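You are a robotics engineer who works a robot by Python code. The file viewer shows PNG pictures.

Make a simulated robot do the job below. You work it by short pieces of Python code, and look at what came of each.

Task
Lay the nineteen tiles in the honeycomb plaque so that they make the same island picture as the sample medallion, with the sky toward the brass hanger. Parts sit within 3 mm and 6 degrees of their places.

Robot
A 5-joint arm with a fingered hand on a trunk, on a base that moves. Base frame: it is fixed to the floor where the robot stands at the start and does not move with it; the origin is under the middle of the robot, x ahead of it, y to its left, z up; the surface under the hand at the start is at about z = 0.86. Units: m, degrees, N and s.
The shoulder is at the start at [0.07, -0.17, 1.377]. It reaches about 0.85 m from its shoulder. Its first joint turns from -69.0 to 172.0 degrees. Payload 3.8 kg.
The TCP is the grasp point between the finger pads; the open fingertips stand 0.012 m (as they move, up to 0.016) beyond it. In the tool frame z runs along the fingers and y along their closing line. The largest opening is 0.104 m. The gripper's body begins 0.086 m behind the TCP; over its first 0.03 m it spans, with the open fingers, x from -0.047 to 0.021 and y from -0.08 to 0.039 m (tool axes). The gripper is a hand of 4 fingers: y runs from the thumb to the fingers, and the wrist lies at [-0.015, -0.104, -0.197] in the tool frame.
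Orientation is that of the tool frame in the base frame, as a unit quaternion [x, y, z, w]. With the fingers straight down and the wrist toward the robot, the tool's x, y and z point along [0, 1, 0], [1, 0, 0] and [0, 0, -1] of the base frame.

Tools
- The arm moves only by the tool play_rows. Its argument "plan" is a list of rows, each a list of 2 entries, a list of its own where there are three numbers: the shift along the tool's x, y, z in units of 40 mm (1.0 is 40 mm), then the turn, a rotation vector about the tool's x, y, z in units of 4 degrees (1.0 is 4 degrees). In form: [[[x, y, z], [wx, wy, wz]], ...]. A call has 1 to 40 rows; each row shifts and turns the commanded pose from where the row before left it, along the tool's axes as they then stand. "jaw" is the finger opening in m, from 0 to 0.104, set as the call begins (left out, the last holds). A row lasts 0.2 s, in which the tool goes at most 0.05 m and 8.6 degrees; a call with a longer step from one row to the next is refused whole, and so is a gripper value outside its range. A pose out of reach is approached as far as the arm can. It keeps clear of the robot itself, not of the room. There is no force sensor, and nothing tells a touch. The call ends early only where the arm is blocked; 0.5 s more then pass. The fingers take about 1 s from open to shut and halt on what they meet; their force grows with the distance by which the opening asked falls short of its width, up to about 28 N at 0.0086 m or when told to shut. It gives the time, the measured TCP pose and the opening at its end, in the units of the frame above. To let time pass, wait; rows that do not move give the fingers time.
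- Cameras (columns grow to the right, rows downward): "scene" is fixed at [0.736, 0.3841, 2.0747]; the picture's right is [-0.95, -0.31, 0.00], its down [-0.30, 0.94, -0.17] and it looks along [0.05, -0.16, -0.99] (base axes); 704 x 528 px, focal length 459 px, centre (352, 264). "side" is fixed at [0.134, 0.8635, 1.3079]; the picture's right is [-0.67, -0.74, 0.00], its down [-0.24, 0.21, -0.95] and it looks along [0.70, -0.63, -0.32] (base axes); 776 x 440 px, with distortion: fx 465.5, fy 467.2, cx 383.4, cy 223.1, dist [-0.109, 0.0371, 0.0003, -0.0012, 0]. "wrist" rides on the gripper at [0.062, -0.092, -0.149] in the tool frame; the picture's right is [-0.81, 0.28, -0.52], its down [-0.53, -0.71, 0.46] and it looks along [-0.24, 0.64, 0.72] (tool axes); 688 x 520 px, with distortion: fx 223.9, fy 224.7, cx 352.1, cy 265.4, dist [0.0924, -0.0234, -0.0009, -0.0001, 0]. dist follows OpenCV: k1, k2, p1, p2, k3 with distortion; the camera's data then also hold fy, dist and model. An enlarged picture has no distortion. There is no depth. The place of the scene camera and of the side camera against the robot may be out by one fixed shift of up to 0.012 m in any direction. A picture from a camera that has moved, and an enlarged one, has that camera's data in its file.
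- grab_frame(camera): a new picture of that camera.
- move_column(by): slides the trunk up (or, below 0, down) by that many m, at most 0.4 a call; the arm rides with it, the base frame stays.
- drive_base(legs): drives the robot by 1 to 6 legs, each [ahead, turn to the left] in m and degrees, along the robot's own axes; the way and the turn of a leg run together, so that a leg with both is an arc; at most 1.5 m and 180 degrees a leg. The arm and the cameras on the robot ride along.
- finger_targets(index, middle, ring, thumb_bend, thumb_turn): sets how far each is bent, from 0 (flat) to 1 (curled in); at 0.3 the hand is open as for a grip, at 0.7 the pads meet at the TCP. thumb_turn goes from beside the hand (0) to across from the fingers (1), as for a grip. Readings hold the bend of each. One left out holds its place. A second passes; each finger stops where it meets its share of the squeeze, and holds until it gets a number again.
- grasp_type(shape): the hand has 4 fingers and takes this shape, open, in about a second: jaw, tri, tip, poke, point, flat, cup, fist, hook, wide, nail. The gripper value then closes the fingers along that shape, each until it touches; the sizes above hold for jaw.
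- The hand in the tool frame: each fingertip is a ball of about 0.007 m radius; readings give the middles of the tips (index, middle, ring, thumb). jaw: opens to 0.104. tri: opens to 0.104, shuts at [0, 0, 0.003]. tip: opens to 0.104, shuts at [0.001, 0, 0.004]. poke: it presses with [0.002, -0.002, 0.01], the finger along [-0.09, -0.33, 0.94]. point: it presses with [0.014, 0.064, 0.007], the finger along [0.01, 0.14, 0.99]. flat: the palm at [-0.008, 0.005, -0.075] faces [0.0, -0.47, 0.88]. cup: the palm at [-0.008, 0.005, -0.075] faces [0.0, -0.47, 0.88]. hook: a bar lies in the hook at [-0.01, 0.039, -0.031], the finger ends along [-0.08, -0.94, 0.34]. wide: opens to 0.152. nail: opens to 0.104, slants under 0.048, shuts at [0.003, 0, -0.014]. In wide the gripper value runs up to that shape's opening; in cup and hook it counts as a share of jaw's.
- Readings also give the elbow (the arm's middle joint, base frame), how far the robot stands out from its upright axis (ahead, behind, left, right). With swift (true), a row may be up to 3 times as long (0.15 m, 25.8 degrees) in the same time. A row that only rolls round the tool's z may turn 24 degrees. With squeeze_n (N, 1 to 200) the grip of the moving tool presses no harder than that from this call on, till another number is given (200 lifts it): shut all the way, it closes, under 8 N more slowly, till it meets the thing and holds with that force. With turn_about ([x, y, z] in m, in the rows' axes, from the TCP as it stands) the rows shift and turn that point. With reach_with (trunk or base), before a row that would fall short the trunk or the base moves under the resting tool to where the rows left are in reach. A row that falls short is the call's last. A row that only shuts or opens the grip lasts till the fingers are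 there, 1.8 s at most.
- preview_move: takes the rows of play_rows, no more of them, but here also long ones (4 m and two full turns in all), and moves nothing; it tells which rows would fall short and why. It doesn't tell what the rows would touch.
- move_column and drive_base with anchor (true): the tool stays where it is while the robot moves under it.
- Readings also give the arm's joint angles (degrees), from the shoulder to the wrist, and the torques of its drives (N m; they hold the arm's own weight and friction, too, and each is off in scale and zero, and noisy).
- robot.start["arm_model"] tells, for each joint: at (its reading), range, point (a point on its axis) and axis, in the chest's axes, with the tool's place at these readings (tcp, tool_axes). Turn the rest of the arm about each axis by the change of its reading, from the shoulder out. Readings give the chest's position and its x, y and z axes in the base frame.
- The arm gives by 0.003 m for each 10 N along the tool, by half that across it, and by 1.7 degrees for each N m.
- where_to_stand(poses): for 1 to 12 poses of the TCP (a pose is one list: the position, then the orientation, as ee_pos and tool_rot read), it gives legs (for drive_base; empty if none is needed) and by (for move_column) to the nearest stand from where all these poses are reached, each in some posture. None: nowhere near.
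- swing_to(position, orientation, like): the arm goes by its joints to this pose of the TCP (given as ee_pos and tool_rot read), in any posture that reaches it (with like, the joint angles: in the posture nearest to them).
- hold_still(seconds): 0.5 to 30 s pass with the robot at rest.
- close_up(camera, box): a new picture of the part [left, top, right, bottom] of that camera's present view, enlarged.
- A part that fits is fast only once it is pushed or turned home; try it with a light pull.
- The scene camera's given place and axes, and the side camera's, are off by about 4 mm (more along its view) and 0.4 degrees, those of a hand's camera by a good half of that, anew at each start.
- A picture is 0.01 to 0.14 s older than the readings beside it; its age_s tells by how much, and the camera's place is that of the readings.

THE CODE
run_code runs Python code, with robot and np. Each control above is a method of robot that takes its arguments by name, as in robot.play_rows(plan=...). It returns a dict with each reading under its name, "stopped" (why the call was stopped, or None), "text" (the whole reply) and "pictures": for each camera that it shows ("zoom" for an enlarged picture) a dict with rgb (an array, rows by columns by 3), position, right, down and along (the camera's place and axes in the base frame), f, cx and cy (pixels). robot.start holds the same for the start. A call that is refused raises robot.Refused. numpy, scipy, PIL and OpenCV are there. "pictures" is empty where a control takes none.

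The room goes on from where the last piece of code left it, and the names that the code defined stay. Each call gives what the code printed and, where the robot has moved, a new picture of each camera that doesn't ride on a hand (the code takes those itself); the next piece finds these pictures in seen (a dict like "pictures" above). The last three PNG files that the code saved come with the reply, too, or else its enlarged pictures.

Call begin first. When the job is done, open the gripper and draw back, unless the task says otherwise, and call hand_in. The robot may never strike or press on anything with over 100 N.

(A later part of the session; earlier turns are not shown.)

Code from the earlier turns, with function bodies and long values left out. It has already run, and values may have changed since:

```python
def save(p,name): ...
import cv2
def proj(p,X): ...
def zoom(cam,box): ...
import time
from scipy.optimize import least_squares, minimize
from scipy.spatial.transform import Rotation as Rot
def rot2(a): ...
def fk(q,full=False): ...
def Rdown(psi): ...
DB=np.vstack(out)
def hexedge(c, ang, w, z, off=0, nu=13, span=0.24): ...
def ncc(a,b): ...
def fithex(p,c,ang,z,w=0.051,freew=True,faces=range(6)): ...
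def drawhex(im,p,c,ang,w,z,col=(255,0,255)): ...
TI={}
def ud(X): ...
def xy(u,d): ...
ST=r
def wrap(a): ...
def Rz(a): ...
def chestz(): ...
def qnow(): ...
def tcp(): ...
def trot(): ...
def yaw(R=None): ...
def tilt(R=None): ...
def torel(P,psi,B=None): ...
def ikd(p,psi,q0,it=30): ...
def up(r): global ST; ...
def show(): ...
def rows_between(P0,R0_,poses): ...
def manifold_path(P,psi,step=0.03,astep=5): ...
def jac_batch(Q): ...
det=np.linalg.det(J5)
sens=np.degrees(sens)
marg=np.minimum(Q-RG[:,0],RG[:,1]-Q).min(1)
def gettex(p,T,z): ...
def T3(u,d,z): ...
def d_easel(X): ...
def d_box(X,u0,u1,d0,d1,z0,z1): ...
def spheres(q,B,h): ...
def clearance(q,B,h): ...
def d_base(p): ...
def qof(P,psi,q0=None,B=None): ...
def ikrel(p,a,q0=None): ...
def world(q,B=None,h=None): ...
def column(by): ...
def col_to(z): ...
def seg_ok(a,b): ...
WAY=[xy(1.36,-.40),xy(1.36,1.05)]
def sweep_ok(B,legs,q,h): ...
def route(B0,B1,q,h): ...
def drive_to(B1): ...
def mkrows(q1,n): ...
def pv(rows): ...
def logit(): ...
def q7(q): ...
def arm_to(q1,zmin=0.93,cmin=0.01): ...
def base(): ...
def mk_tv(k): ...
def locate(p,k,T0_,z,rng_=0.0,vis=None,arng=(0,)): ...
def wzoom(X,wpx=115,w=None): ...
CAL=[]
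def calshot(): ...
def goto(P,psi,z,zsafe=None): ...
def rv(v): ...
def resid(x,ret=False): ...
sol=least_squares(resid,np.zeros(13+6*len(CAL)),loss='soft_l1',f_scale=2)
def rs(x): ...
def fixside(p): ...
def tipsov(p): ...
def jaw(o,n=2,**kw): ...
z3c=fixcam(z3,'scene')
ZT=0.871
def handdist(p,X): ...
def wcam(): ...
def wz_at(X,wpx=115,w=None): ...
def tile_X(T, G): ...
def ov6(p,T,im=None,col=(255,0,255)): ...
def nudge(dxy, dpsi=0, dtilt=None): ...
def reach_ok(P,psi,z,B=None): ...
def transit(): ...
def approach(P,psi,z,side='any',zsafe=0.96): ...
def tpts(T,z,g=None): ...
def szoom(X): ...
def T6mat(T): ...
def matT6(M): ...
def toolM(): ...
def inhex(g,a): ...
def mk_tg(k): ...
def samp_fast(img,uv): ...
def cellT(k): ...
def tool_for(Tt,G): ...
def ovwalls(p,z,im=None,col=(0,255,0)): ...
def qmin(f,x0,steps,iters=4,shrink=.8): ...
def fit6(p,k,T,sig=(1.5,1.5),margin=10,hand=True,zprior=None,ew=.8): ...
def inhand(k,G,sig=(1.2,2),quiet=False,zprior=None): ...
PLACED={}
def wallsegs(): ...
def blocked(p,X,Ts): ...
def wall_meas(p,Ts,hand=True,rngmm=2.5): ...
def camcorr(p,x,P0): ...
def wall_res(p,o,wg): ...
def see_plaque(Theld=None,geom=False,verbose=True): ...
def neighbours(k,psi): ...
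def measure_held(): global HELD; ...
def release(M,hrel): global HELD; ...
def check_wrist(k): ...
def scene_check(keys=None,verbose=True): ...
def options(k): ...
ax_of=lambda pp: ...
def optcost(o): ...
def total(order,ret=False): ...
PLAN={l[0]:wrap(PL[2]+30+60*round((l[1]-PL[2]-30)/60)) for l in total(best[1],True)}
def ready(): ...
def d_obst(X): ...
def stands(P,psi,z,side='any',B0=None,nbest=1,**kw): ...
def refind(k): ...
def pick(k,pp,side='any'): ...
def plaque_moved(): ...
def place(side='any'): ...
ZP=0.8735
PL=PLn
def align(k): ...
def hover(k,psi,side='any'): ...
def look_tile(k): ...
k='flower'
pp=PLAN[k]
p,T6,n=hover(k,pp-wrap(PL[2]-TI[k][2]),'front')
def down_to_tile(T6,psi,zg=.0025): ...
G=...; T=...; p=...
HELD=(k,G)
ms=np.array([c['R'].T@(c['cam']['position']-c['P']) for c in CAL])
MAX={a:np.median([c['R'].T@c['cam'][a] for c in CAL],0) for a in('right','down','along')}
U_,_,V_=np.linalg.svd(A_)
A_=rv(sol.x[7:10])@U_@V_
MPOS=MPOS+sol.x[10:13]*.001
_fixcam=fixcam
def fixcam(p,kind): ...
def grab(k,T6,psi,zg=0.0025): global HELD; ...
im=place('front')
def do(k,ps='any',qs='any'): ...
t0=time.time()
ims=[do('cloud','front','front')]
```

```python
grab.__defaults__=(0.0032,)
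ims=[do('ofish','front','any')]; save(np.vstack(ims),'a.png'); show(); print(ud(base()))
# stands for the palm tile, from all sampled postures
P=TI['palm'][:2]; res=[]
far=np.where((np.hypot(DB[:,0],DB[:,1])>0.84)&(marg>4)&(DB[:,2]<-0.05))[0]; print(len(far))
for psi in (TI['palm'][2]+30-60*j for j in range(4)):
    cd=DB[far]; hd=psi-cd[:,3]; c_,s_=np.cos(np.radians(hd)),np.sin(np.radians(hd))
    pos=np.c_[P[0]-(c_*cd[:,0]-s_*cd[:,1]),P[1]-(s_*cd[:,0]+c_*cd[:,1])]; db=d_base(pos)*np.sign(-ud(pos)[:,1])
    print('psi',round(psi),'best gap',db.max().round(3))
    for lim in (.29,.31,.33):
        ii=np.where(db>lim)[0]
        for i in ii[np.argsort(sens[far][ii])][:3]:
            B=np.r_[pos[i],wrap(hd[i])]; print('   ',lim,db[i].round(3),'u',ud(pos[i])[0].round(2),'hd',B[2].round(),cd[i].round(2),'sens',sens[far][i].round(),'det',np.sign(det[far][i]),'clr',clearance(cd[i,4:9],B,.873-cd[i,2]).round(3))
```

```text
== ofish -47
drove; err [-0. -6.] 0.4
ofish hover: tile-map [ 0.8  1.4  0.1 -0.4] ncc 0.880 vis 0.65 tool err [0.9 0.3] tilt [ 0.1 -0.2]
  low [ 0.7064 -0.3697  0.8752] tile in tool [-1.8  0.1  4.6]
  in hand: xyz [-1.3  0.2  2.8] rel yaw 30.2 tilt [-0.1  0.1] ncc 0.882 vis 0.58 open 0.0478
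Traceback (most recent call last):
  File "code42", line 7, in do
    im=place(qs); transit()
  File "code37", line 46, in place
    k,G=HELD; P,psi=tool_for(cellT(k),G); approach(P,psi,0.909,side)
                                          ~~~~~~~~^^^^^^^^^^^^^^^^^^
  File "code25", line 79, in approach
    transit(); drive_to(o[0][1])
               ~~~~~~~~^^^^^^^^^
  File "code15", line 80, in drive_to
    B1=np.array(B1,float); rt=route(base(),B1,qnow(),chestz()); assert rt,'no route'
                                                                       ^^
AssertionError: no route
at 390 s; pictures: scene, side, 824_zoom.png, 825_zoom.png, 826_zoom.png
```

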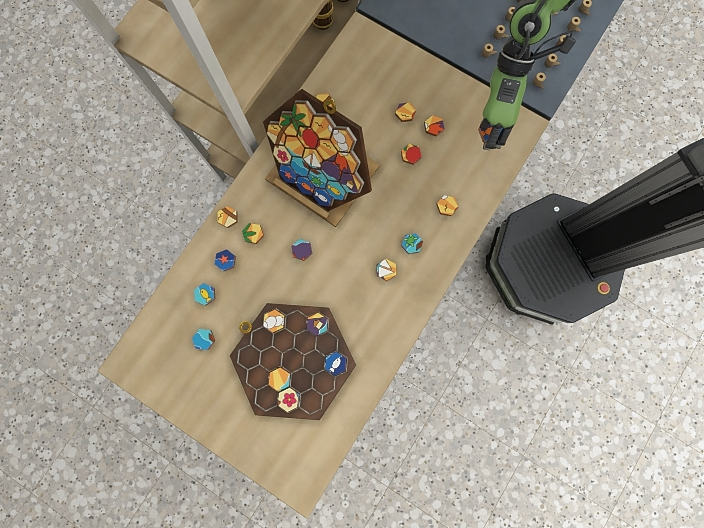

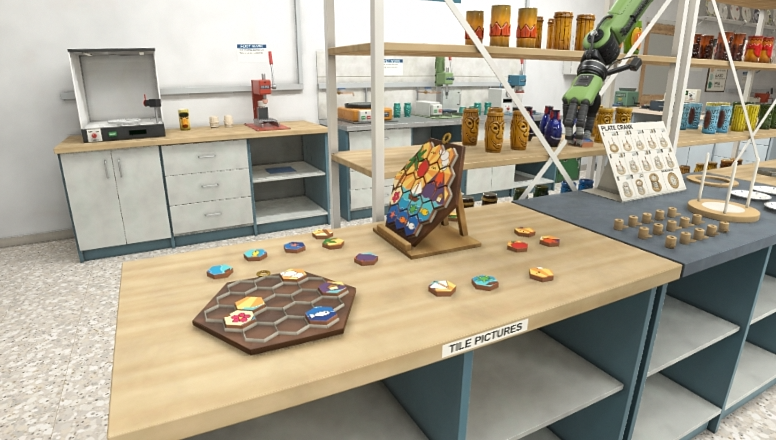

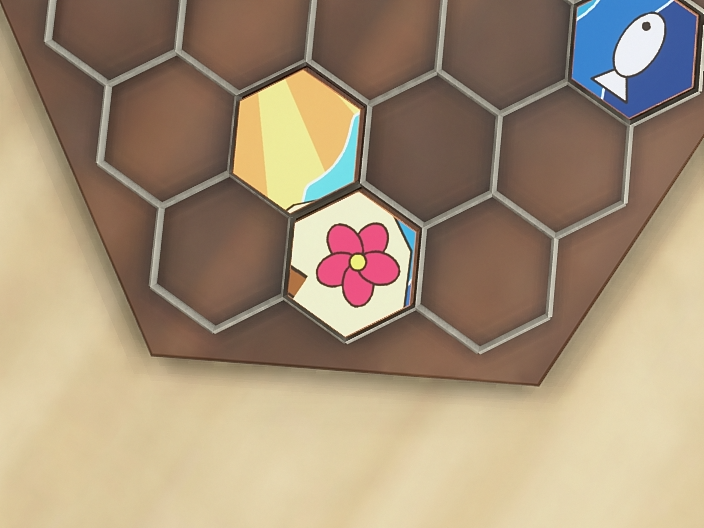

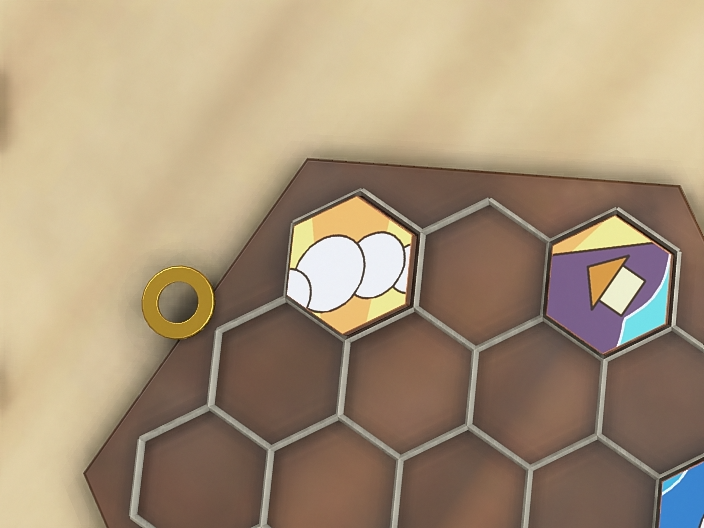

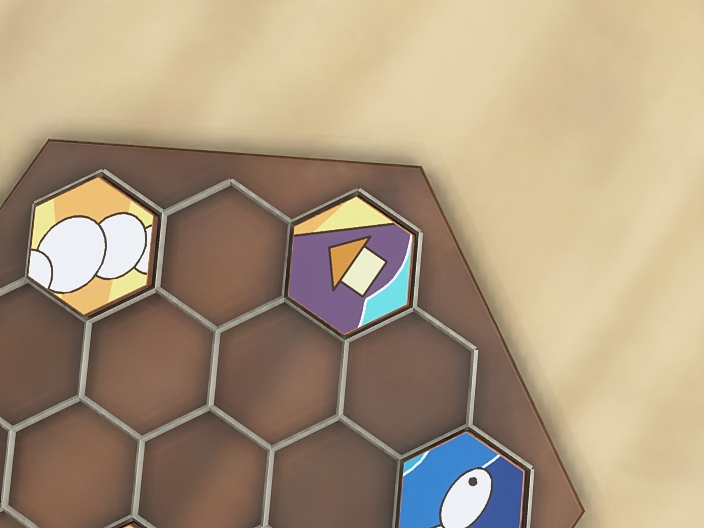

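```python
k,G=HELD; P,psi=tool_for(cellT(k),G); o=stands(P,psi,.909,'any',base(),nbest=5)
for a in o: print(round(a[0],2),ud(a[1]),a[1][2],a[2].round(2))
print(ud(base()),base(),clearance(qnow(),base(),chestz()),d_base(base()))
B1=o[0][1]; print(seg_ok(base()[:2],B1[:2]),seg_ok(base()[:2],WAY[0]),seg_ok(WAY[0],B1[:2]))
v=B1[:2]-base()[:2]; g=np.degrees(np.arctan2(v[1],v[0])); print(sweep_ok(base(),[[0,wrap(g-base()[2])]],qnow(),chestz()),sweep_ok(base(),[[0,wrap(g-base()[2])],[np.linalg.norm(v),0]],qnow(),chestz()))
```

```text
2.24 [ 1.34421096 -0.10642201] -41.036335615419375 [  0.53  -0.47  -0.33  -5.83 -55.61 125.14  88.75  -3.03 129.88]
2.24 [ 1.34015796 -0.12209997] -41.04310049495069 [  0.54  -0.46  -0.33  -5.82 -55.88 128.03  88.59  -3.03 132.77]
2.24 [ 1.34500327 -0.11316225] -41.16415543179522 [  0.54  -0.47  -0.33  -5.7  -55.69 126.59  88.16  -2.42 131.23]
2.24 [ 1.34681484 -0.1189491 ] -39.994255760022725 [  0.53  -0.48  -0.33  -6.87 -56.16 125.56  87.19  -2.27 131.17]
2.24 [ 1.34745155 -0.12287764] -39.248234356657804 [  0.53  -0.48  -0.33  -7.62 -56.45 124.96  86.67  -2.25 131.18]
[-0.18365202 -0.38959786] [ 0.0352     -0.1988     43.77233437] 0.2371019939274013 [0.38959786]
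False True True
0.23187516889811935 0.10450259397437003
at 390 s; pictures: none, as the robot has not moved
```

```python
WAY=[xy(1.10,-.385),xy(1.345,-.17),xy(1.345,.825),xy(1.10,1.04)]
def route(B0,B1,q,h):
    import itertools
    a,b=B0[:2],B1[:2]; cands=[]
    vias=[[]]+[WAY[i:j][::sg] for i in range(4) for j in range(i+1,5) for sg in ((1,-1) if j-i>1 else (1,))]
    for via in vias:
        pts=[a]+list(via)+[b]
        if not all(seg_ok(p,q_) for p,q_ in zip(pts,pts[1:])): continue
        for dirs in itertools.product((1,-1),repeat=len(pts)-1):
            hd=B0[2]; legs=[]
            for p,q_,sgn in zip(pts,pts[1:],dirs):
                v=q_-p; L=np.linalg.norm(v)
                if L<0.008: continue
                g=np.degrees(np.arctan2(*(v*sgn)[::-1])); legs+=[[0,wrap(g-hd)],[sgn*L,0]]; hd=g
            legs.append([0,wrap(B1[2]-hd)])
            if max(abs(l[1]) for l in legs)>172: continue
            cands.append((sum(abs(l[0])+abs(l[1])/150 for l in legs)+.05*len(legs),legs,pts,dirs))
    for c in sorted(cands,key=lambda c:c[0])[:60]:
        if sweep_ok(B0,c[1],q,h)>0.04: return c
def approach(P,psi,z,side='any',zsafe=0.96):
    if not reach_ok(P,psi,z):
        o=stands(P,psi,z,side,base(),nbest=120); o=[a for a in o if ud(a[1])[0]<1.45]; assert o,'no stand'
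        transit()
        for a in o[::8]:
            if route(base(),a[1],qnow(),chestz()): break
        drive_to(a[1])
        if not reach_ok(P,psi,z): print('stand marginal')
    q,zr,ok=qof(P,psi); assert ok
    q0=qnow(); path=[q0+(q-q0)*t for t in np.linspace(0,1,16)]; h=chestz()
    while h<1.484 and not all(fk(a)[0][2]+h>zsafe and clearance(a,base(),h)>0.02 for a in path): h+=0.01
    if h>chestz(): column(h-chestz())
    arm_to(q); assert clearance(qnow(),base(),chestz()+z-tcp()[2])>.01; col_to(z)
im=place('any'); save(im,'a.png'); transit(); save(wcam(),'b.png'); show(); print(ud(base()),ready())
```

```text
drove; err [-0.  0.] -0.0
  neighbours [False, False]
  err [-0.5 -3.4  0.4] tcp above floor 35.7 bottom 20.8 tilt [-0.5  0.9] G [-1.8  0.   2.9] ncc 0.90 corr [-1.  -1.8 -0.2]
  err [-1.1  2.6  0.1] tcp above floor 24.3 bottom 11.7 tilt [0.9 1.2] G [-1.  -1.3  0.6] ncc 0.90 corr [-0.8 -1.   0.1]
  err [-0.6  0.5  0. ] tcp above floor 25.0 bottom 12.3 tilt [0.9 1.5] G [-1.  -1.3  0.7] ncc 0.90 corr [-0.2 -1.2  0.3]
  err [ 0.5 -0.8 -1.2] tcp above floor 25.7 bottom 11.0 tilt [-1.   1.8] G [-1.4 -0.4  2.7] ncc 0.90 corr [-1.7 -1.6 -0.1]
  down [0.7846 0.5066 0.8916] dtorque [-0.4 -0.5  0.3 -0.1 -0.  -0.2 -0. ]
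  ofish laid: off [0.7 0.4 0.6 1.3] tilt [0.8 0.5] ncc 0.90
t 429.6 tcp [0.8148 0.665  1.1693] yaw 9.2 tilt [-0.1 -0.1] q [-45.8 121.  105.5  17.2  81.8] h 1.486 B [  0.6926       1.2098     -41.07112032] open 0.0592
[ 1.34468853 -0.10586581] ['trunk', 'purple', 'star']
at 430 s; pictures: scene, side, a.png, b.png
```

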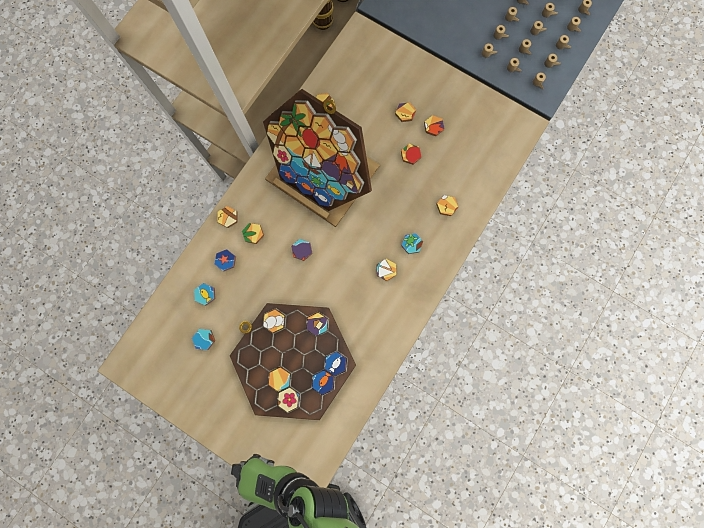

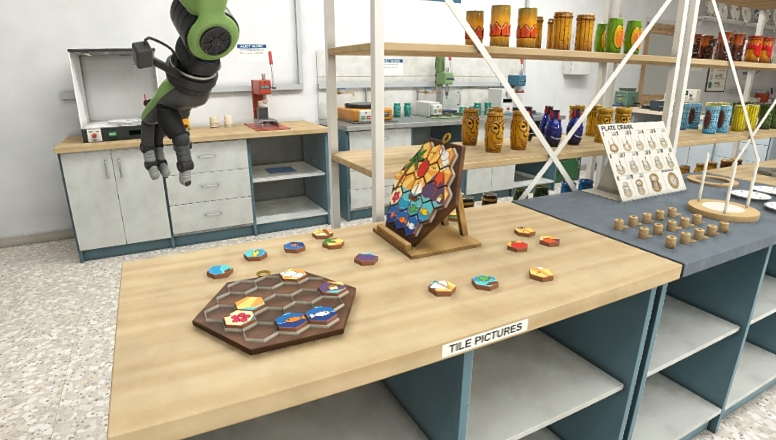

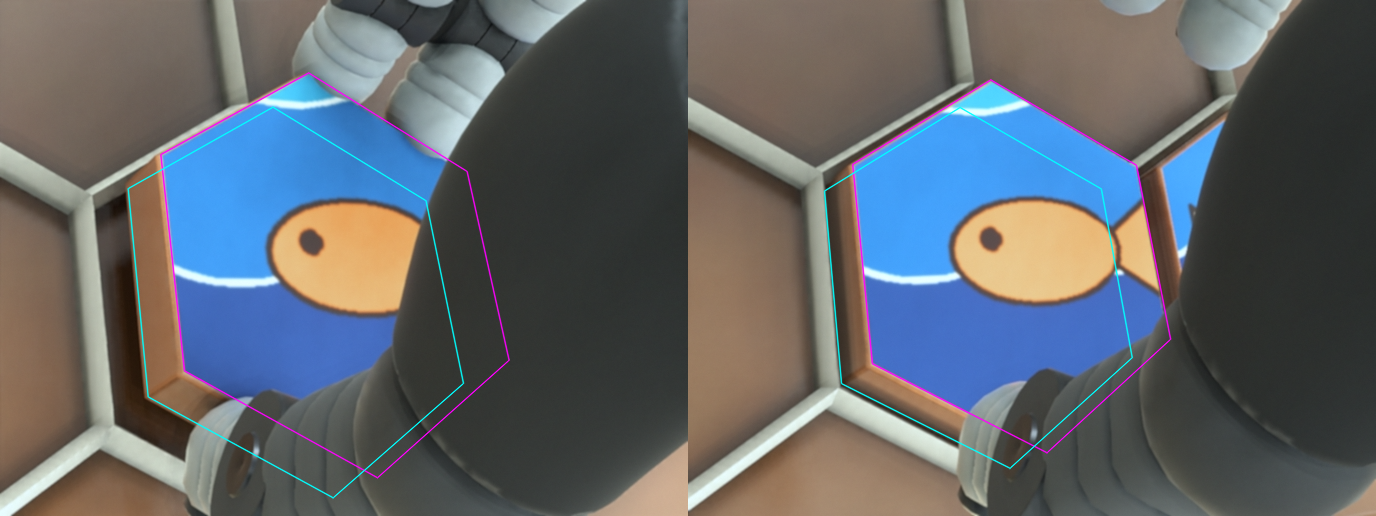

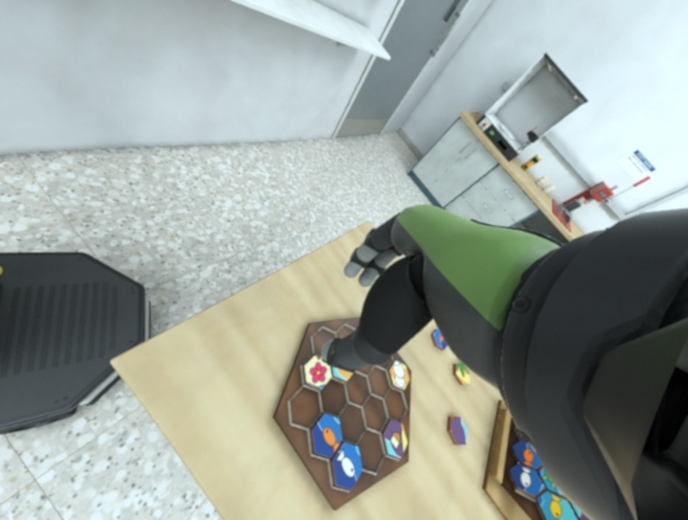

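```python
ims=[do('trunk')]; save(np.vstack(ims),'a.png'); print(ud(base()),ready())
```

```text
== trunk -47
drove; err [ 6. -6.] -0.1
trunk hover: tile-map [-1.   3.  -0.2  0.6] ncc 0.911 vis 0.66 tool err [-1.   3.2] tilt [0. 0.]
  low [1.1692 0.168  0.8745] tile in tool [ 1.4 -0.8  2.9]
  in hand: xyz [-0.3 -3.3  1.7] rel yaw 29.9 tilt [ 0.  -0.7] ncc 0.893 vis 0.60 open 0.0469
drove; err [1. 1.] 0.2
  neighbours [False, False]
  err [-1.3 -1.7  0.7] tcp above floor 36.4 bottom 23.2 tilt [0.4 0.2] G [-0.6 -3.6  1.1] ncc 0.89 corr [-0.8 -1.3 -0.1]
  err [ 0.4 -0.7 -0.5] tcp above floor 23.7 bottom 10.0 tilt [-0.6  1.4] G [-0.5 -3.5  1.6] ncc 0.89 corr [-1.2 -1.4 -0.3]
  err [ 0.  -0.4 -0.3] tcp above floor 23.4 bottom 10.0 tilt [-0.5  1.5] G [-0.5 -3.7  1.4] ncc 0.88 corr [-1.3 -1.3 -0.5]
  down [0.9098 0.5836 0.891 ] dtorque [ 0.5  0.5 -0.1  0.1 -0.  -0.  -0. ]
  trunk laid: off [0.5 0.5 1.1 0.3] tilt [-0.4 -0.1] ncc 0.89
[1.36101698 0.62936958] ['palm', 'purple', 'star']
at 492 s; pictures: scene, side, a.png
```

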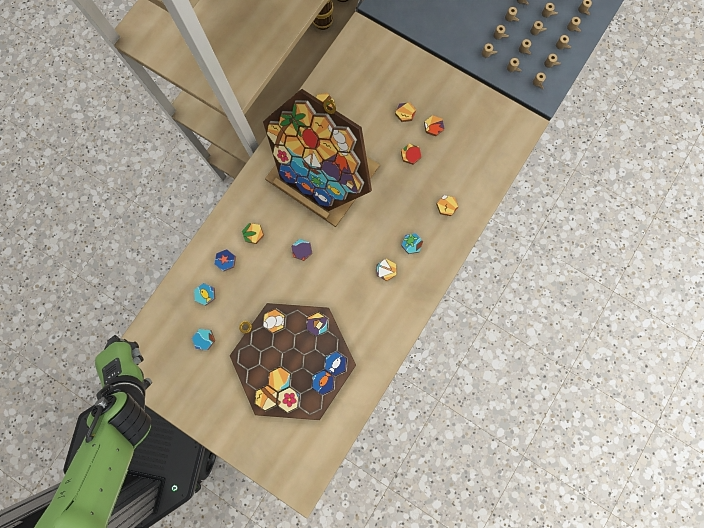

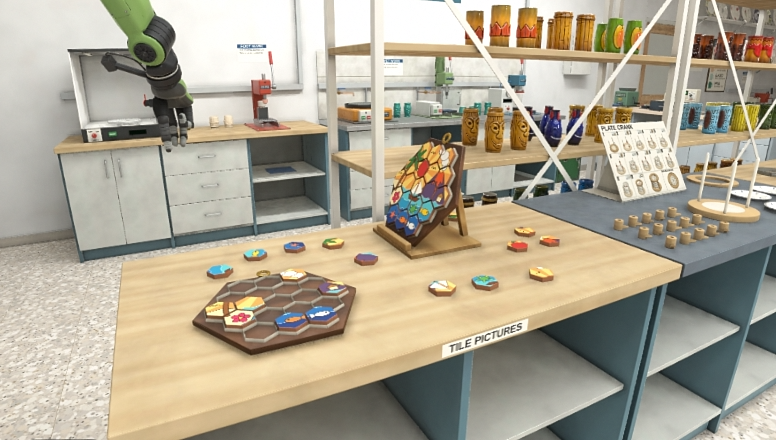

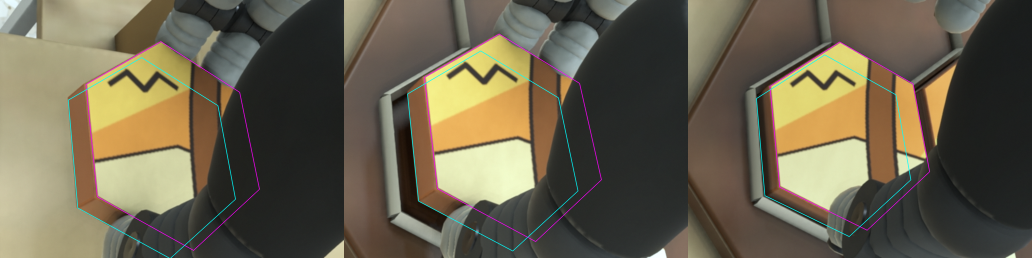

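```python
ims=[do('star')]; save(np.vstack(ims),'a.png'); print(ud(base()),ready())
ims.append(do('purple')); save(np.vstack(ims),'a.png'); print(ud(base()),ready())
```

```text
== star 133
drove; err [-1. -3.] 0.0
star hover: tile-map [ 0.9  2.3  0.1 -0.3] ncc 0.931 vis 0.63 tool err [1.6 2.7] tilt [0. 0.]
  low [1.1373 0.2848 0.8765] tile in tool [-1.5  1.1  5.8]
  in hand: xyz [ 0.1 -3.   3. ] rel yaw -150.3 tilt [-1. -2.] ncc 0.908 vis 0.63 open 0.0468
drove; err [-6.  8.] 0.0
  neighbours [False, False]
  err [-8.8  9.7  1.6] tcp above floor 36.7 bottom 6.4 tilt [-0.6 -0.1] G [-1.4  9.1 18.2] ncc 0.88 corr [-2.3 -0.7 -0.1]
  err [-8.8  9.8  1.6] tcp above floor 29.7 bottom 6.1 tilt [-0.6 -0.2] G [-1.5 21.3 11.8] ncc 0.89 corr [-1.  -0.8  0.2]
  err [-8.3  8.8  1.4] tcp above floor 29.6 bottom 6.4 tilt [-1.3 -0.6] G [-1.9 26.3 11.7] ncc 0.80 corr [-2.4  2.  -0.4]
  err [-8.4  8.5  1.6] tcp above floor 29.1 bottom 6.5 tilt [-1.5 -0.1] G [-1.6 31.7 11.7] ncc 0.84 corr [-3.5  1.1 -0.1]
Traceback (most recent call last):
  File "code42", line 7, in do
    im=place(qs); transit()
  File "code37", line 47, in place
    M,hrel,im=align(k); im2,Tt=release(M,hrel); return np.hstack([im,im2])
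              ~~~~~^^^
  File "code39", line 6, in align
    e,M,Tt,im=measure_held(); h=M[2,3]-ZP
              ~~~~~~~~~~~~^^
  File "code34", line 11, in measure_held
    assert n>.6,('tile not seen in hand',n)
           ^^^^
AssertionError: ('tile not seen in hand', 0.01992127493079213)
at 565 s; pictures: scene, side, 1073_zoom.png, 1074_zoom.png, 1080_zoom.png
```

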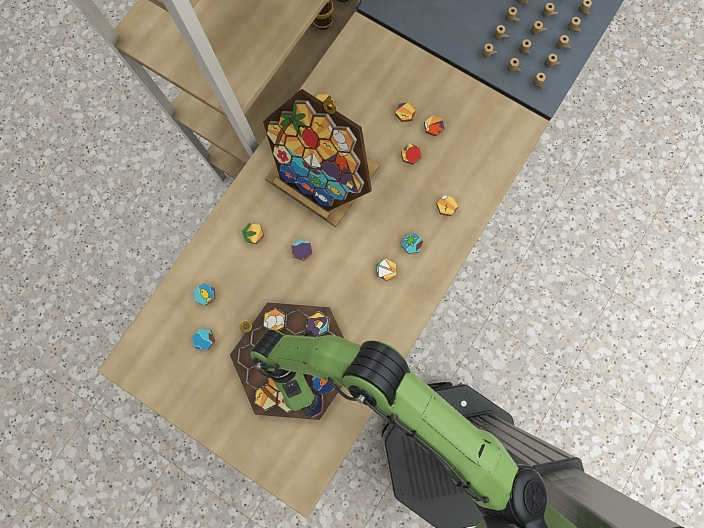

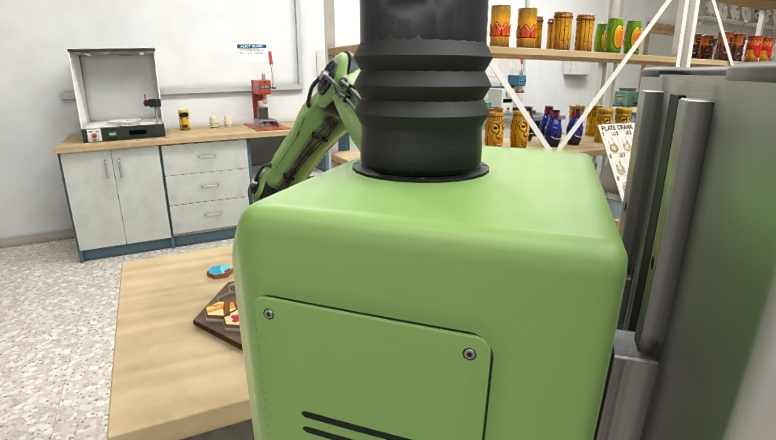

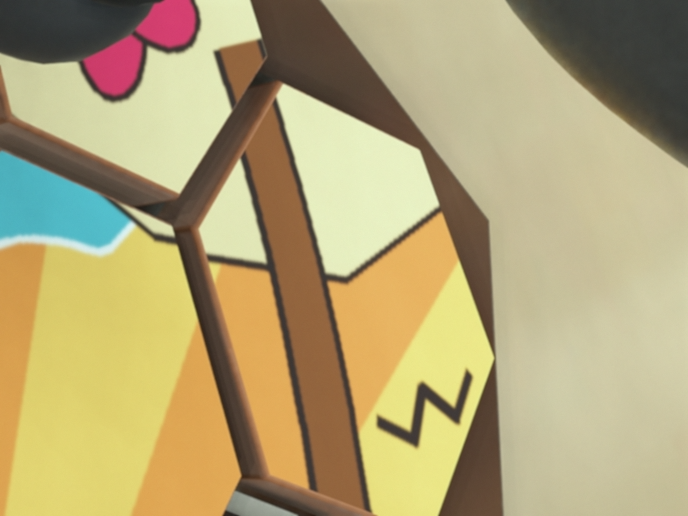

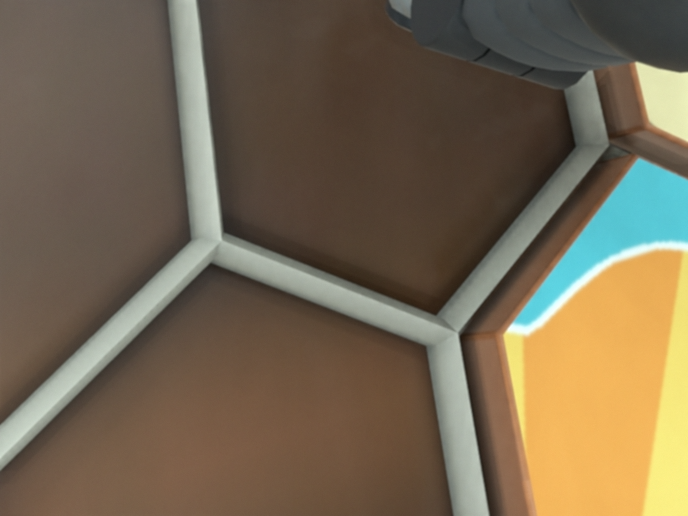

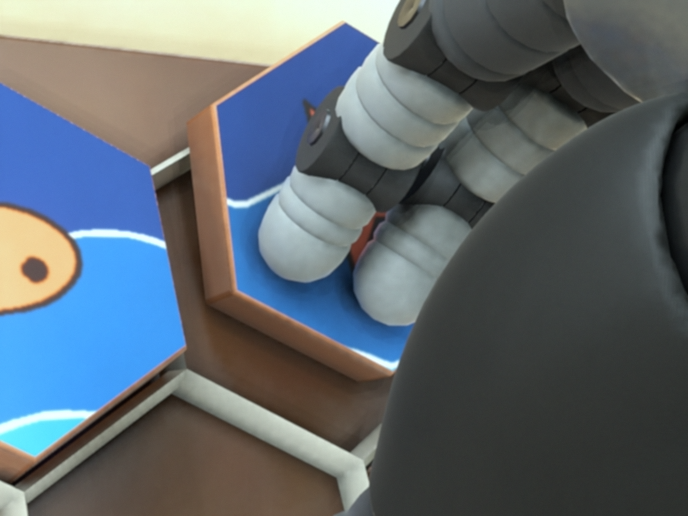

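```python
HELD=None; column(0.03); jaw(0.066); transit()
q,_,ok=ikrel([0.36,-0.42],10); arm_to(q)
p=fixcam(zoom('scene',[220,290,370,430]),'scene'); save(ovwalls(p,ZP+.0045),'a.png')
scene_check()
C=cellT('star'); p=szoom(np.r_[C[:2],ZP]); T,n=locate(p,'star',C+[-.008,.009,1.5],ZP+.018,.006); print(T-C,n); save(p,'b.png')
```

```text
scene rays [-0.  -0.3  0.2] 0.996
  scene wfish [  9.9 -18.6  -5.3] 0.447
  scene flower [ 1.   0.1 -0.3] 0.991
  scene cloud [ 0.3 -0.3  0.2] 0.981
  scene hut [-0.3  0.1  0.1] 0.993
  scene ofish [ 12.4 -12.2  63. ] 0.326
  scene trunk [ 0.7 -1.   1.1] 0.992
[-0.01036981  0.01286849 -3.42694122] 0.9929281954188072
at 575 s; pictures: scene, side, a.png, b.png
```

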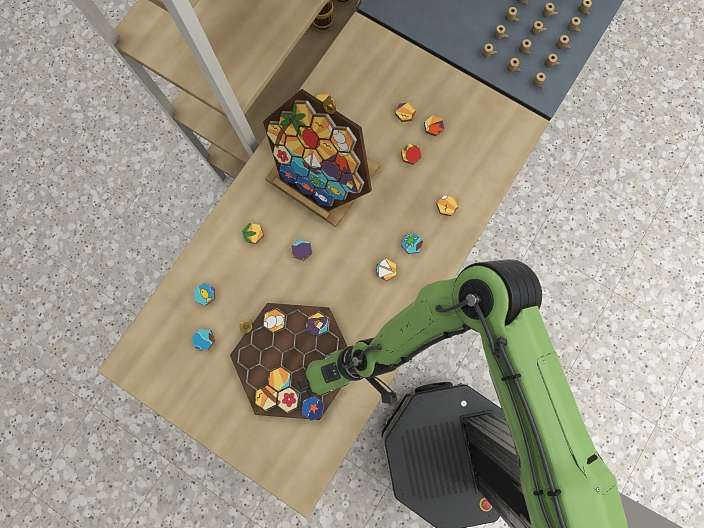

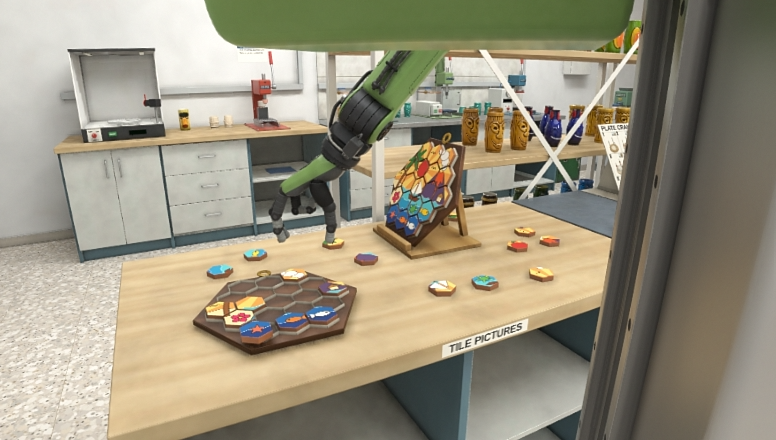

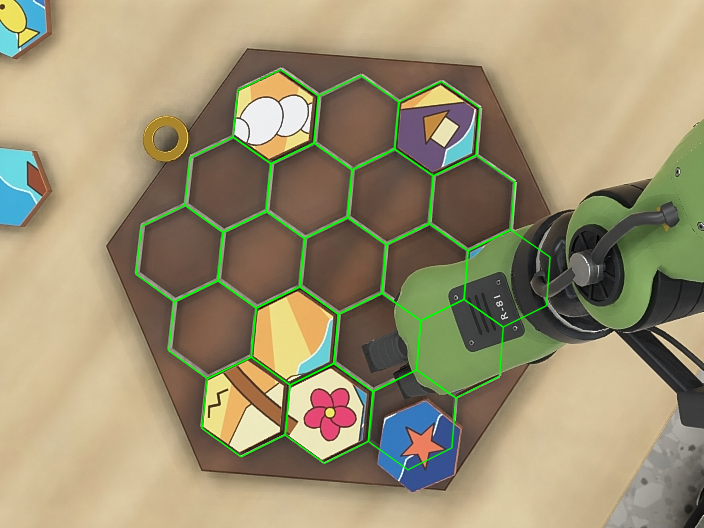

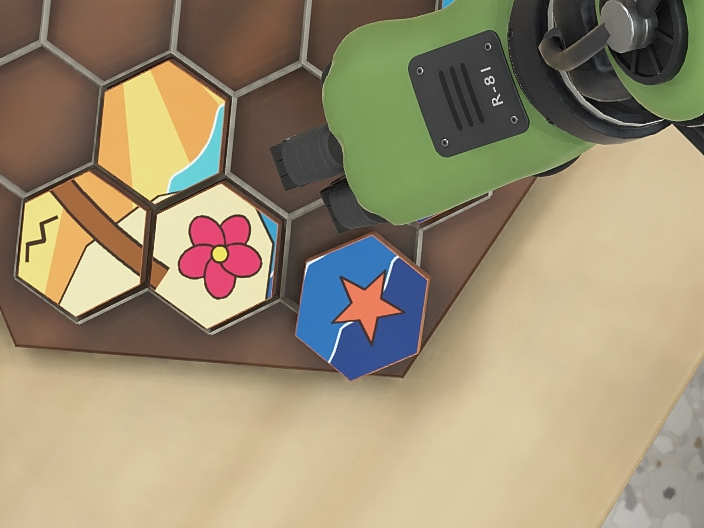

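```python
PL0=PL.copy()
def outline_meas(p,P):
    img=cv2.GaussianBlur(np.asarray(p['rgb']).astype(np.float32),(0,0),.7); o=[]
    for j in range(6):
        n=rot2(P[2]+60*j)@[1,0]; t=np.array([-n[1],n[0]])
        for u in np.linspace(-.072,.072,19):
            ss_=np.arange(.134,.147,.0001); X=np.c_[P[:2]+t*u+ss_[:,None]*n,np.full(len(ss_),ZP)]
            a=samp_fast(img,proj(p,X)); g=np.gradient(np.log(10+a[:,1])); i=np.argmax(g)
            okc=a[-1,0]>140 and a[-1,0]>a[-1,1]>a[-1,2] and a[0,0]>a[0,1] and a[0,0]<150 and g[i]>.02
            o.append((j,u,ss_[i] if okc else np.nan))
    return np.array(o)
O0=outline_meas(z3c,PL0)
def refit_plaque(verbose=True):
    global PL
    p=fixcam(zoom('scene',[220,290,370,430]),'scene'); P=PL.copy()
    for it in range(2):
        O=outline_meas(p,P); d=O[:,2]-O0[:,2]; m=np.isfinite(d); a=np.radians(P[2]+60*O[m,0])
        A=np.c_[np.cos(a),np.sin(a),-O[m,1]]
        x=least_squares(lambda x:(A@x-d[m])*1000,np.zeros(3),loss='soft_l1',f_scale=.15).x; P[:2]+=x[:2]; P[2]+=np.degrees(x[2])
    rms=np.median(abs(A@x-d[m]))*1000; ok=m.sum()>45 and rms<.25 and len(set(O[m,0]%3))==3
    if verbose or np.linalg.norm(P[:2]-PL[:2])>.0004 or not ok: print('  plaque vs start',((P-PL0)*[1000,1000,1,0]).round(2)[:3],'n',m.sum(),'res %.2f'%rms,ok)
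    if ok:
        for k in PLACED:
            v=PLACED[k]; PLACED[k]=np.r_[P[:2]+rot2(P[2]-PL[2])@(v[:2]-PL[:2]),v[2]+P[2]-PL[2]]
        PL=P
    return ok
Tstar=T.copy(); refit_plaque(); scene_check(['rays','flower','cloud','hut','trunk'])
def look_tile(k,zt=None):
    zt=ZT if zt is None else zt
    p=wz_at(np.r_[TI[k][:2],zt]); vis=handdist(p,tpts(TI[k],zt))>30
    T,n=locate(p,k,TI[k],zt,0.006,vis)
    if n<.85: save(wcam(),'a.png'); raise RuntimeError(('tile not where expected',k,n))
    T6,n,fr=fit6(p,k,np.r_[T,zt,0,0],sig=(.4,.3) if zt==ZT else (.6,3),margin=24)
    print(k,'hover: tile-map',((T6[:4]-np.r_[TI[k],zt])*[1000,1000,1,1000]).round(1),T6[4:].round(1),'ncc %.3f vis %.2f'%(n,fr),'tool err',((T6[:2]-tcp()[:2])*1000).round(1),'tilt',tilt().round(1))
    return p,T6,n
def down_to_tile(T6,psi,zg=.0018,zt=None):
    zt=ZT if zt is None else zt
    dpsi=wrap(psi-yaw()); d=T6[:2]+rot2(psi)@[.001,0]-tcp()[:2]
    if np.linalg.norm(d)>0.0012 or abs(dpsi)>1: nudge(d,dpsi)
    column(zt+zg+.006-tcp()[2]); zs=[tcp()[2]]
    for i in range(2): column(-.002); zs=[z-.002 for z in zs]+[tcp()[2]]
    b=zt+zg-np.mean(zs); column(b); zs=[z+b for z in zs]+[tcp()[2]]
    if tcp()[2]-zt-zg>.0014: column(-.001)
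    G=np.linalg.inv(toolM())@T6mat(T6); print('  low',(np.array(zs)-zt).round(4),tcp(),'tile in tool',(G[:3,3]*1000).round(1)); return G
def grab(k,T6,psi,zg=0.0018,zt=None):
    global HELD
    G=down_to_tile(T6,psi,zg,zt)
    jaw(0.045,5,squeeze_n=200)
    column(0.006); G,p,T,n=inhand(k,G,zprior=.002)
    if n<.6 or G[2,3]>.0032:
        column(-.006); jaw(.066); column(.04); raise RuntimeError('grip too high, put back')
    column(0.036)
    G,p,T,n=inhand(k,G,zprior=.002); HELD=(k,G)
    assert n>.6 and G[2,3]<.004,'not in hand'
    return ov6(p,T)
_measure_held=measure_held
def measure_held():
    r=_measure_held(); g=HELD[1][:3,3]
    assert abs(g[0])<.007 and abs(g[1])<.007 and -.004<g[2]<.006,('tile has slipped',g)
    return r
TI['star']=Tstar; zt=ZP+.018; pp=PLAN['star']
approach(TI['star'],pp-wrap(PL[2]-TI['star'][2]),zt+.044); p,T6,n=look_tile('star',zt); save(ov6(p,T6),'a.png')
```

```text
plaque vs start [-0.39 -0.82 -0.12] n 90 res 0.11 True
  scene rays [0.2 0.6 0.3] 0.996
  scene flower [ 1.2  0.8 -0.2] 0.991
  scene cloud [0.9 0.7 0.3] 0.981
  scene hut [0.3 0.9 0.2] 0.993
  scene trunk [ 0.8 -0.1  1.2] 0.992
star hover: tile-map [ 2.2 -0.2  0.  -0.4] [-0.   0.2] ncc 0.929 vis 0.63 tool err [ 1.  -0.7] tilt [0.2 0.1]
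at 580 s; pictures: scene, side, a.png
```

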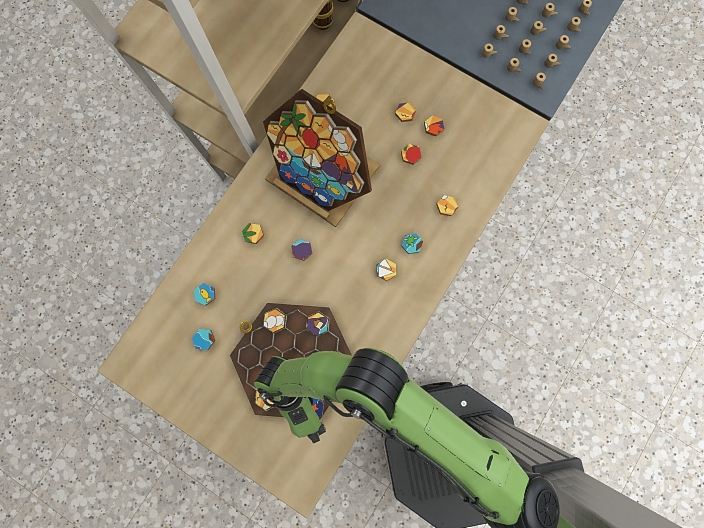

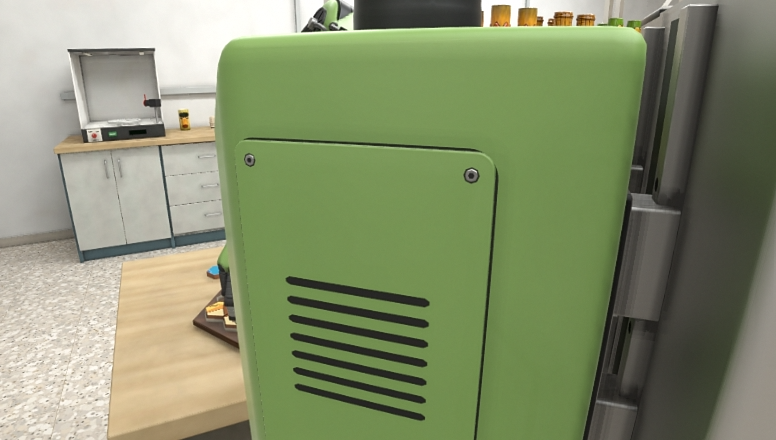

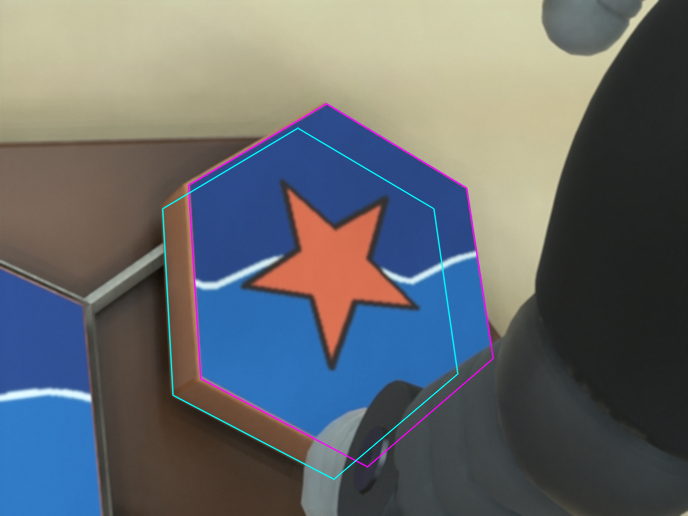

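```python
im0=grab('star',T6,pp-wrap(PL[2]-T6[2]),zt=zt)
def place(side='any'):
    k,G=HELD; P,psi=tool_for(cellT(k),G)
    if np.linalg.norm(P-tcp()[:2])<.03 and abs(wrap(psi-yaw()))<8 and tcp()[2]<.96:
        col_to(.925); nudge(P-tcp()[:2],wrap(psi-yaw())); col_to(.909)
    else: approach(P,psi,0.909,side)
    M,hrel,im=align(k); im2,Tt=release(M,hrel); return np.hstack([im,im2])
im=place(); save(np.hstack([im0,im]),'a.png'); transit(); print(ready())
def do(k,ps='any',qs='any'):
    print('==',k,round(PLAN[k]))
    im0=pick(k,PLAN[k],ps); refit_plaque(False)
    bad=[(a,round(v[1],2)) for a,v in scene_check(verbose=False).items() if v[1]<.93]
    if bad: print('  not seen from above:',bad)
    im=place(qs); transit()
    return cv2.resize(np.hstack([im0,im]),None,fx=.5,fy=.5,interpolation=cv2.INTER_AREA)
```

```text
low [0.0031 0.0013 0.001  0.0019] [0.7867 0.572  0.8934] tile in tool [-1.2 -2.7  2.3]
  in hand: xyz [-0.9 -3.1  1.3] rel yaw -149.7 tilt [-0.4 -0.4] ncc 0.917 vis 0.59 open 0.0464
  in hand: xyz [-1.  -3.5  0.7] rel yaw -149.8 tilt [-1.5  0.9] ncc 0.909 vis 0.58 open 0.0471
  neighbours [False, False]
  err [-2.2  0.9 -0.2] tcp above floor 36.3 bottom 23.2 tilt [-1.1  1. ] G [-1.1 -3.3  1.1] ncc 0.92 corr [-1.   0.7 -0.1]
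  err [-0.  -0.7  0.2] tcp above floor 23.4 bottom 10.4 tilt [-1.1  0.9] G [-1.1 -3.3  1. ] ncc 0.92 corr [-2.2 -0.9  0.1]
  err [-0.2 -0.   0.2] tcp above floor 24.0 bottom 11.0 tilt [-1.1  0.9] G [-1.1 -3.3  1. ] ncc 0.92 corr [-2.2 -1.   0.1]
  down [0.7963 0.5598 0.8917] dtorque [ 0.4  0.3 -0.5  0.6  0.  -0.1  0. ]
  star laid: off [ 0.6  1.1  0.1 -1. ] tilt [0.6 0.9] ncc 0.93
['palm', 'purple']
at 602 s; pictures: scene, side
```

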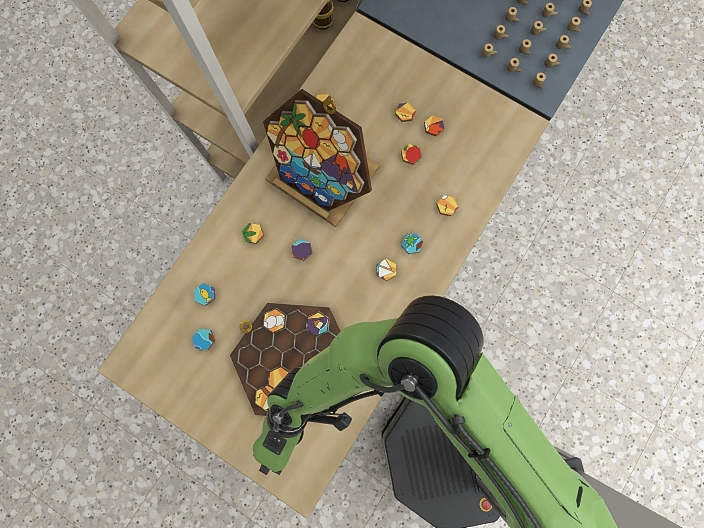

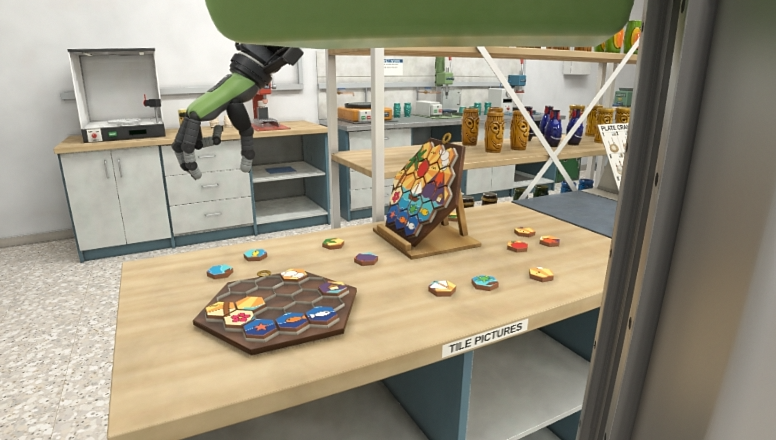

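```python
P=TI['palm'][:2]; print(ud(P))
far=np.where((np.hypot(DB[:,0],DB[:,1])>0.84)&(marg>4)&(DB[:,2]<-0.05))[0]; print(len(far))
for psi in (TI['palm'][2]+30-60*j for j in range(5)):
    cd=DB[far]; hd=psi-cd[:,3]; c_,s_=np.cos(np.radians(hd)),np.sin(np.radians(hd))
    pos=np.c_[P[0]-(c_*cd[:,0]-s_*cd[:,1]),P[1]-(s_*cd[:,0]+c_*cd[:,1])]; db=-ud(pos)[:,1]
    print('psi',round(psi),'best gap',db.max().round(3))
    for lim in (.29,.305,.32,.33):
        ii=np.where(db>lim)[0]
        for i in ii[np.argsort(sens[far][ii])][:3]:
            B=np.r_[pos[i],wrap(hd[i])]; print('   ',lim,db[i].round(3),'u',ud(pos[i])[0].round(2),'hd',B[2].round(),cd[i].round(2),'sens',sens[far][i].round(),'det',np.sign(det[far][i]),'clr',clearance(cd[i,4:9],B,.873-cd[i,2]).round(3))
for psi in (TI['palm'][2]-90,TI['palm'][2]-30):
    r=robot.where_to_stand(poses=[[*P.tolist(),.873,*Rot.from_matrix(Rdown(psi)).as_quat().tolist()]]); print(psi,r['text'])
    if r.get('legs'):
        B=base().copy()
        for a,t in r['legs']:
            for i in range(50): B[2]+=t/50; B[:2]+=rot2(B[2])@[a/50,0]
        print(ud(B),B[2])
print(ST['stands out'])
zb=fixcam(zoom('scene',[370,370,580,528]),'scene'); B=base(); im=np.asarray(zb['rgb']).astype(np.uint8).copy()
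for z,col in((.05,(255,0,0)),(.25,(0,0,255))):
    X=np.array([[*(B[:2]+rot2(a)@[.29,0]),z] for a in range(0,360,5)]); cv2.polylines(im,[proj(zb,X).astype(np.int32)],True,col,1)
save(im,'a.png')
```

```text
[0.02968867 0.57592557]
80236
psi 116 best gap -0.291
psi 56 best gap 0.251
psi -4 best gap 0.33
    0.29 0.29 u 0.14 hd 66.0 [  0.04  -0.87  -0.1  -69.78 107.43  94.13  23.68 -79.19 -29.75] sens 15.0 det -1.0 clr 0.014
    0.29 0.294 u 0.13 hd 65.0 [  0.06  -0.87  -0.1  -69.31 106.7   92.62  23.14 -78.84 -28.48] sens 15.0 det -1.0 clr 0.014
    0.29 0.293 u 0.13 hd 65.0 [  0.05  -0.87  -0.1  -69.5  106.93  93.15  23.17 -78.8  -28.89] sens 15.0 det -1.0 clr 0.014
    0.305 0.308 u 0.08 hd 63.0 [  0.14  -0.87  -0.09 -67.38 103.36  85.82  21.08 -77.23 -22.51] sens 15.0 det -1.0 clr 0.014
    0.305 0.306 u -0.02 hd 75.0 [  0.06  -0.88  -0.09 -78.95 100.    92.43  22.3  -76.06 -16.75] sens 15.0 det -1.0 clr 0.014
    0.305 0.31 u 0.07 hd 61.0 [  0.18  -0.87  -0.08 -65.08 102.7   82.5   20.35 -76.95 -21.22] sens 15.0 det -1.0 clr 0.014
    0.32 0.32 u -0.0 hd 55.0 [  0.35  -0.83  -0.08 -59.17  97.54  68.76  18.55 -74.88 -11.72] sens 16.0 det -1.0 clr 0.014
    0.32 0.32 u -0.02 hd 54.0 [  0.38  -0.81  -0.08 -57.91  96.36  65.79  18.59 -74.6   -9.66] sens 16.0 det -1.0 clr 0.014
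    0.32 0.321 u -0.02 hd 55.0 [  0.35  -0.82  -0.08 -59.61  96.65  67.98  18.49 -74.44 -10.27] sens 16.0 det -1.0 clr 0.014
psi -64 best gap 0.311
    0.29 0.295 u 0.04 hd 66.0 [   0.13   -0.86   -0.11 -130.26   61.16   84.45   26.89  -89.41   52.94] sens 14.0 det -1.0 clr -0.037
    0.29 0.29 u -0.01 hd 68.0 [   0.16   -0.85   -0.12 -132.03   58.99   81.59   28.79  -91.93   57.87] sens 14.0 det -1.0 clr -0.037
    0.29 0.293 u 0.15 hd 62.0 [   0.1    -0.87   -0.1  -125.81   64.83   87.53   24.49  -85.25   44.92] sens 14.0 det -1.0 clr -0.041
    0.305 0.305 u 0.11 hd 55.0 [   0.24   -0.85   -0.16 -118.77   60.18   74.55   26.59  -83.41   52.79] sens 21.0 det -1.0 clr -0.037
    0.305 0.305 u 0.07 hd 59.0 [   0.21   -0.86   -0.16 -123.17   59.41   76.28   25.4   -84.17   55.25] sens 21.0 det -1.0 clr -0.037
    0.305 0.305 u 0.13 hd 54.0 [   0.22   -0.86   -0.16 -118.7    61.     75.71   25.1   -82.09   51.34] sens 21.0 det -1.0 clr -0.037
psi -124 best gap 0.122
-4.232774427217862 legs: None
by: None
55.76722557278214 legs: None
by: None
[0.507, 0.272, 0.309, 0.534]
at 602 s; pictures: scene, side, a.png
```

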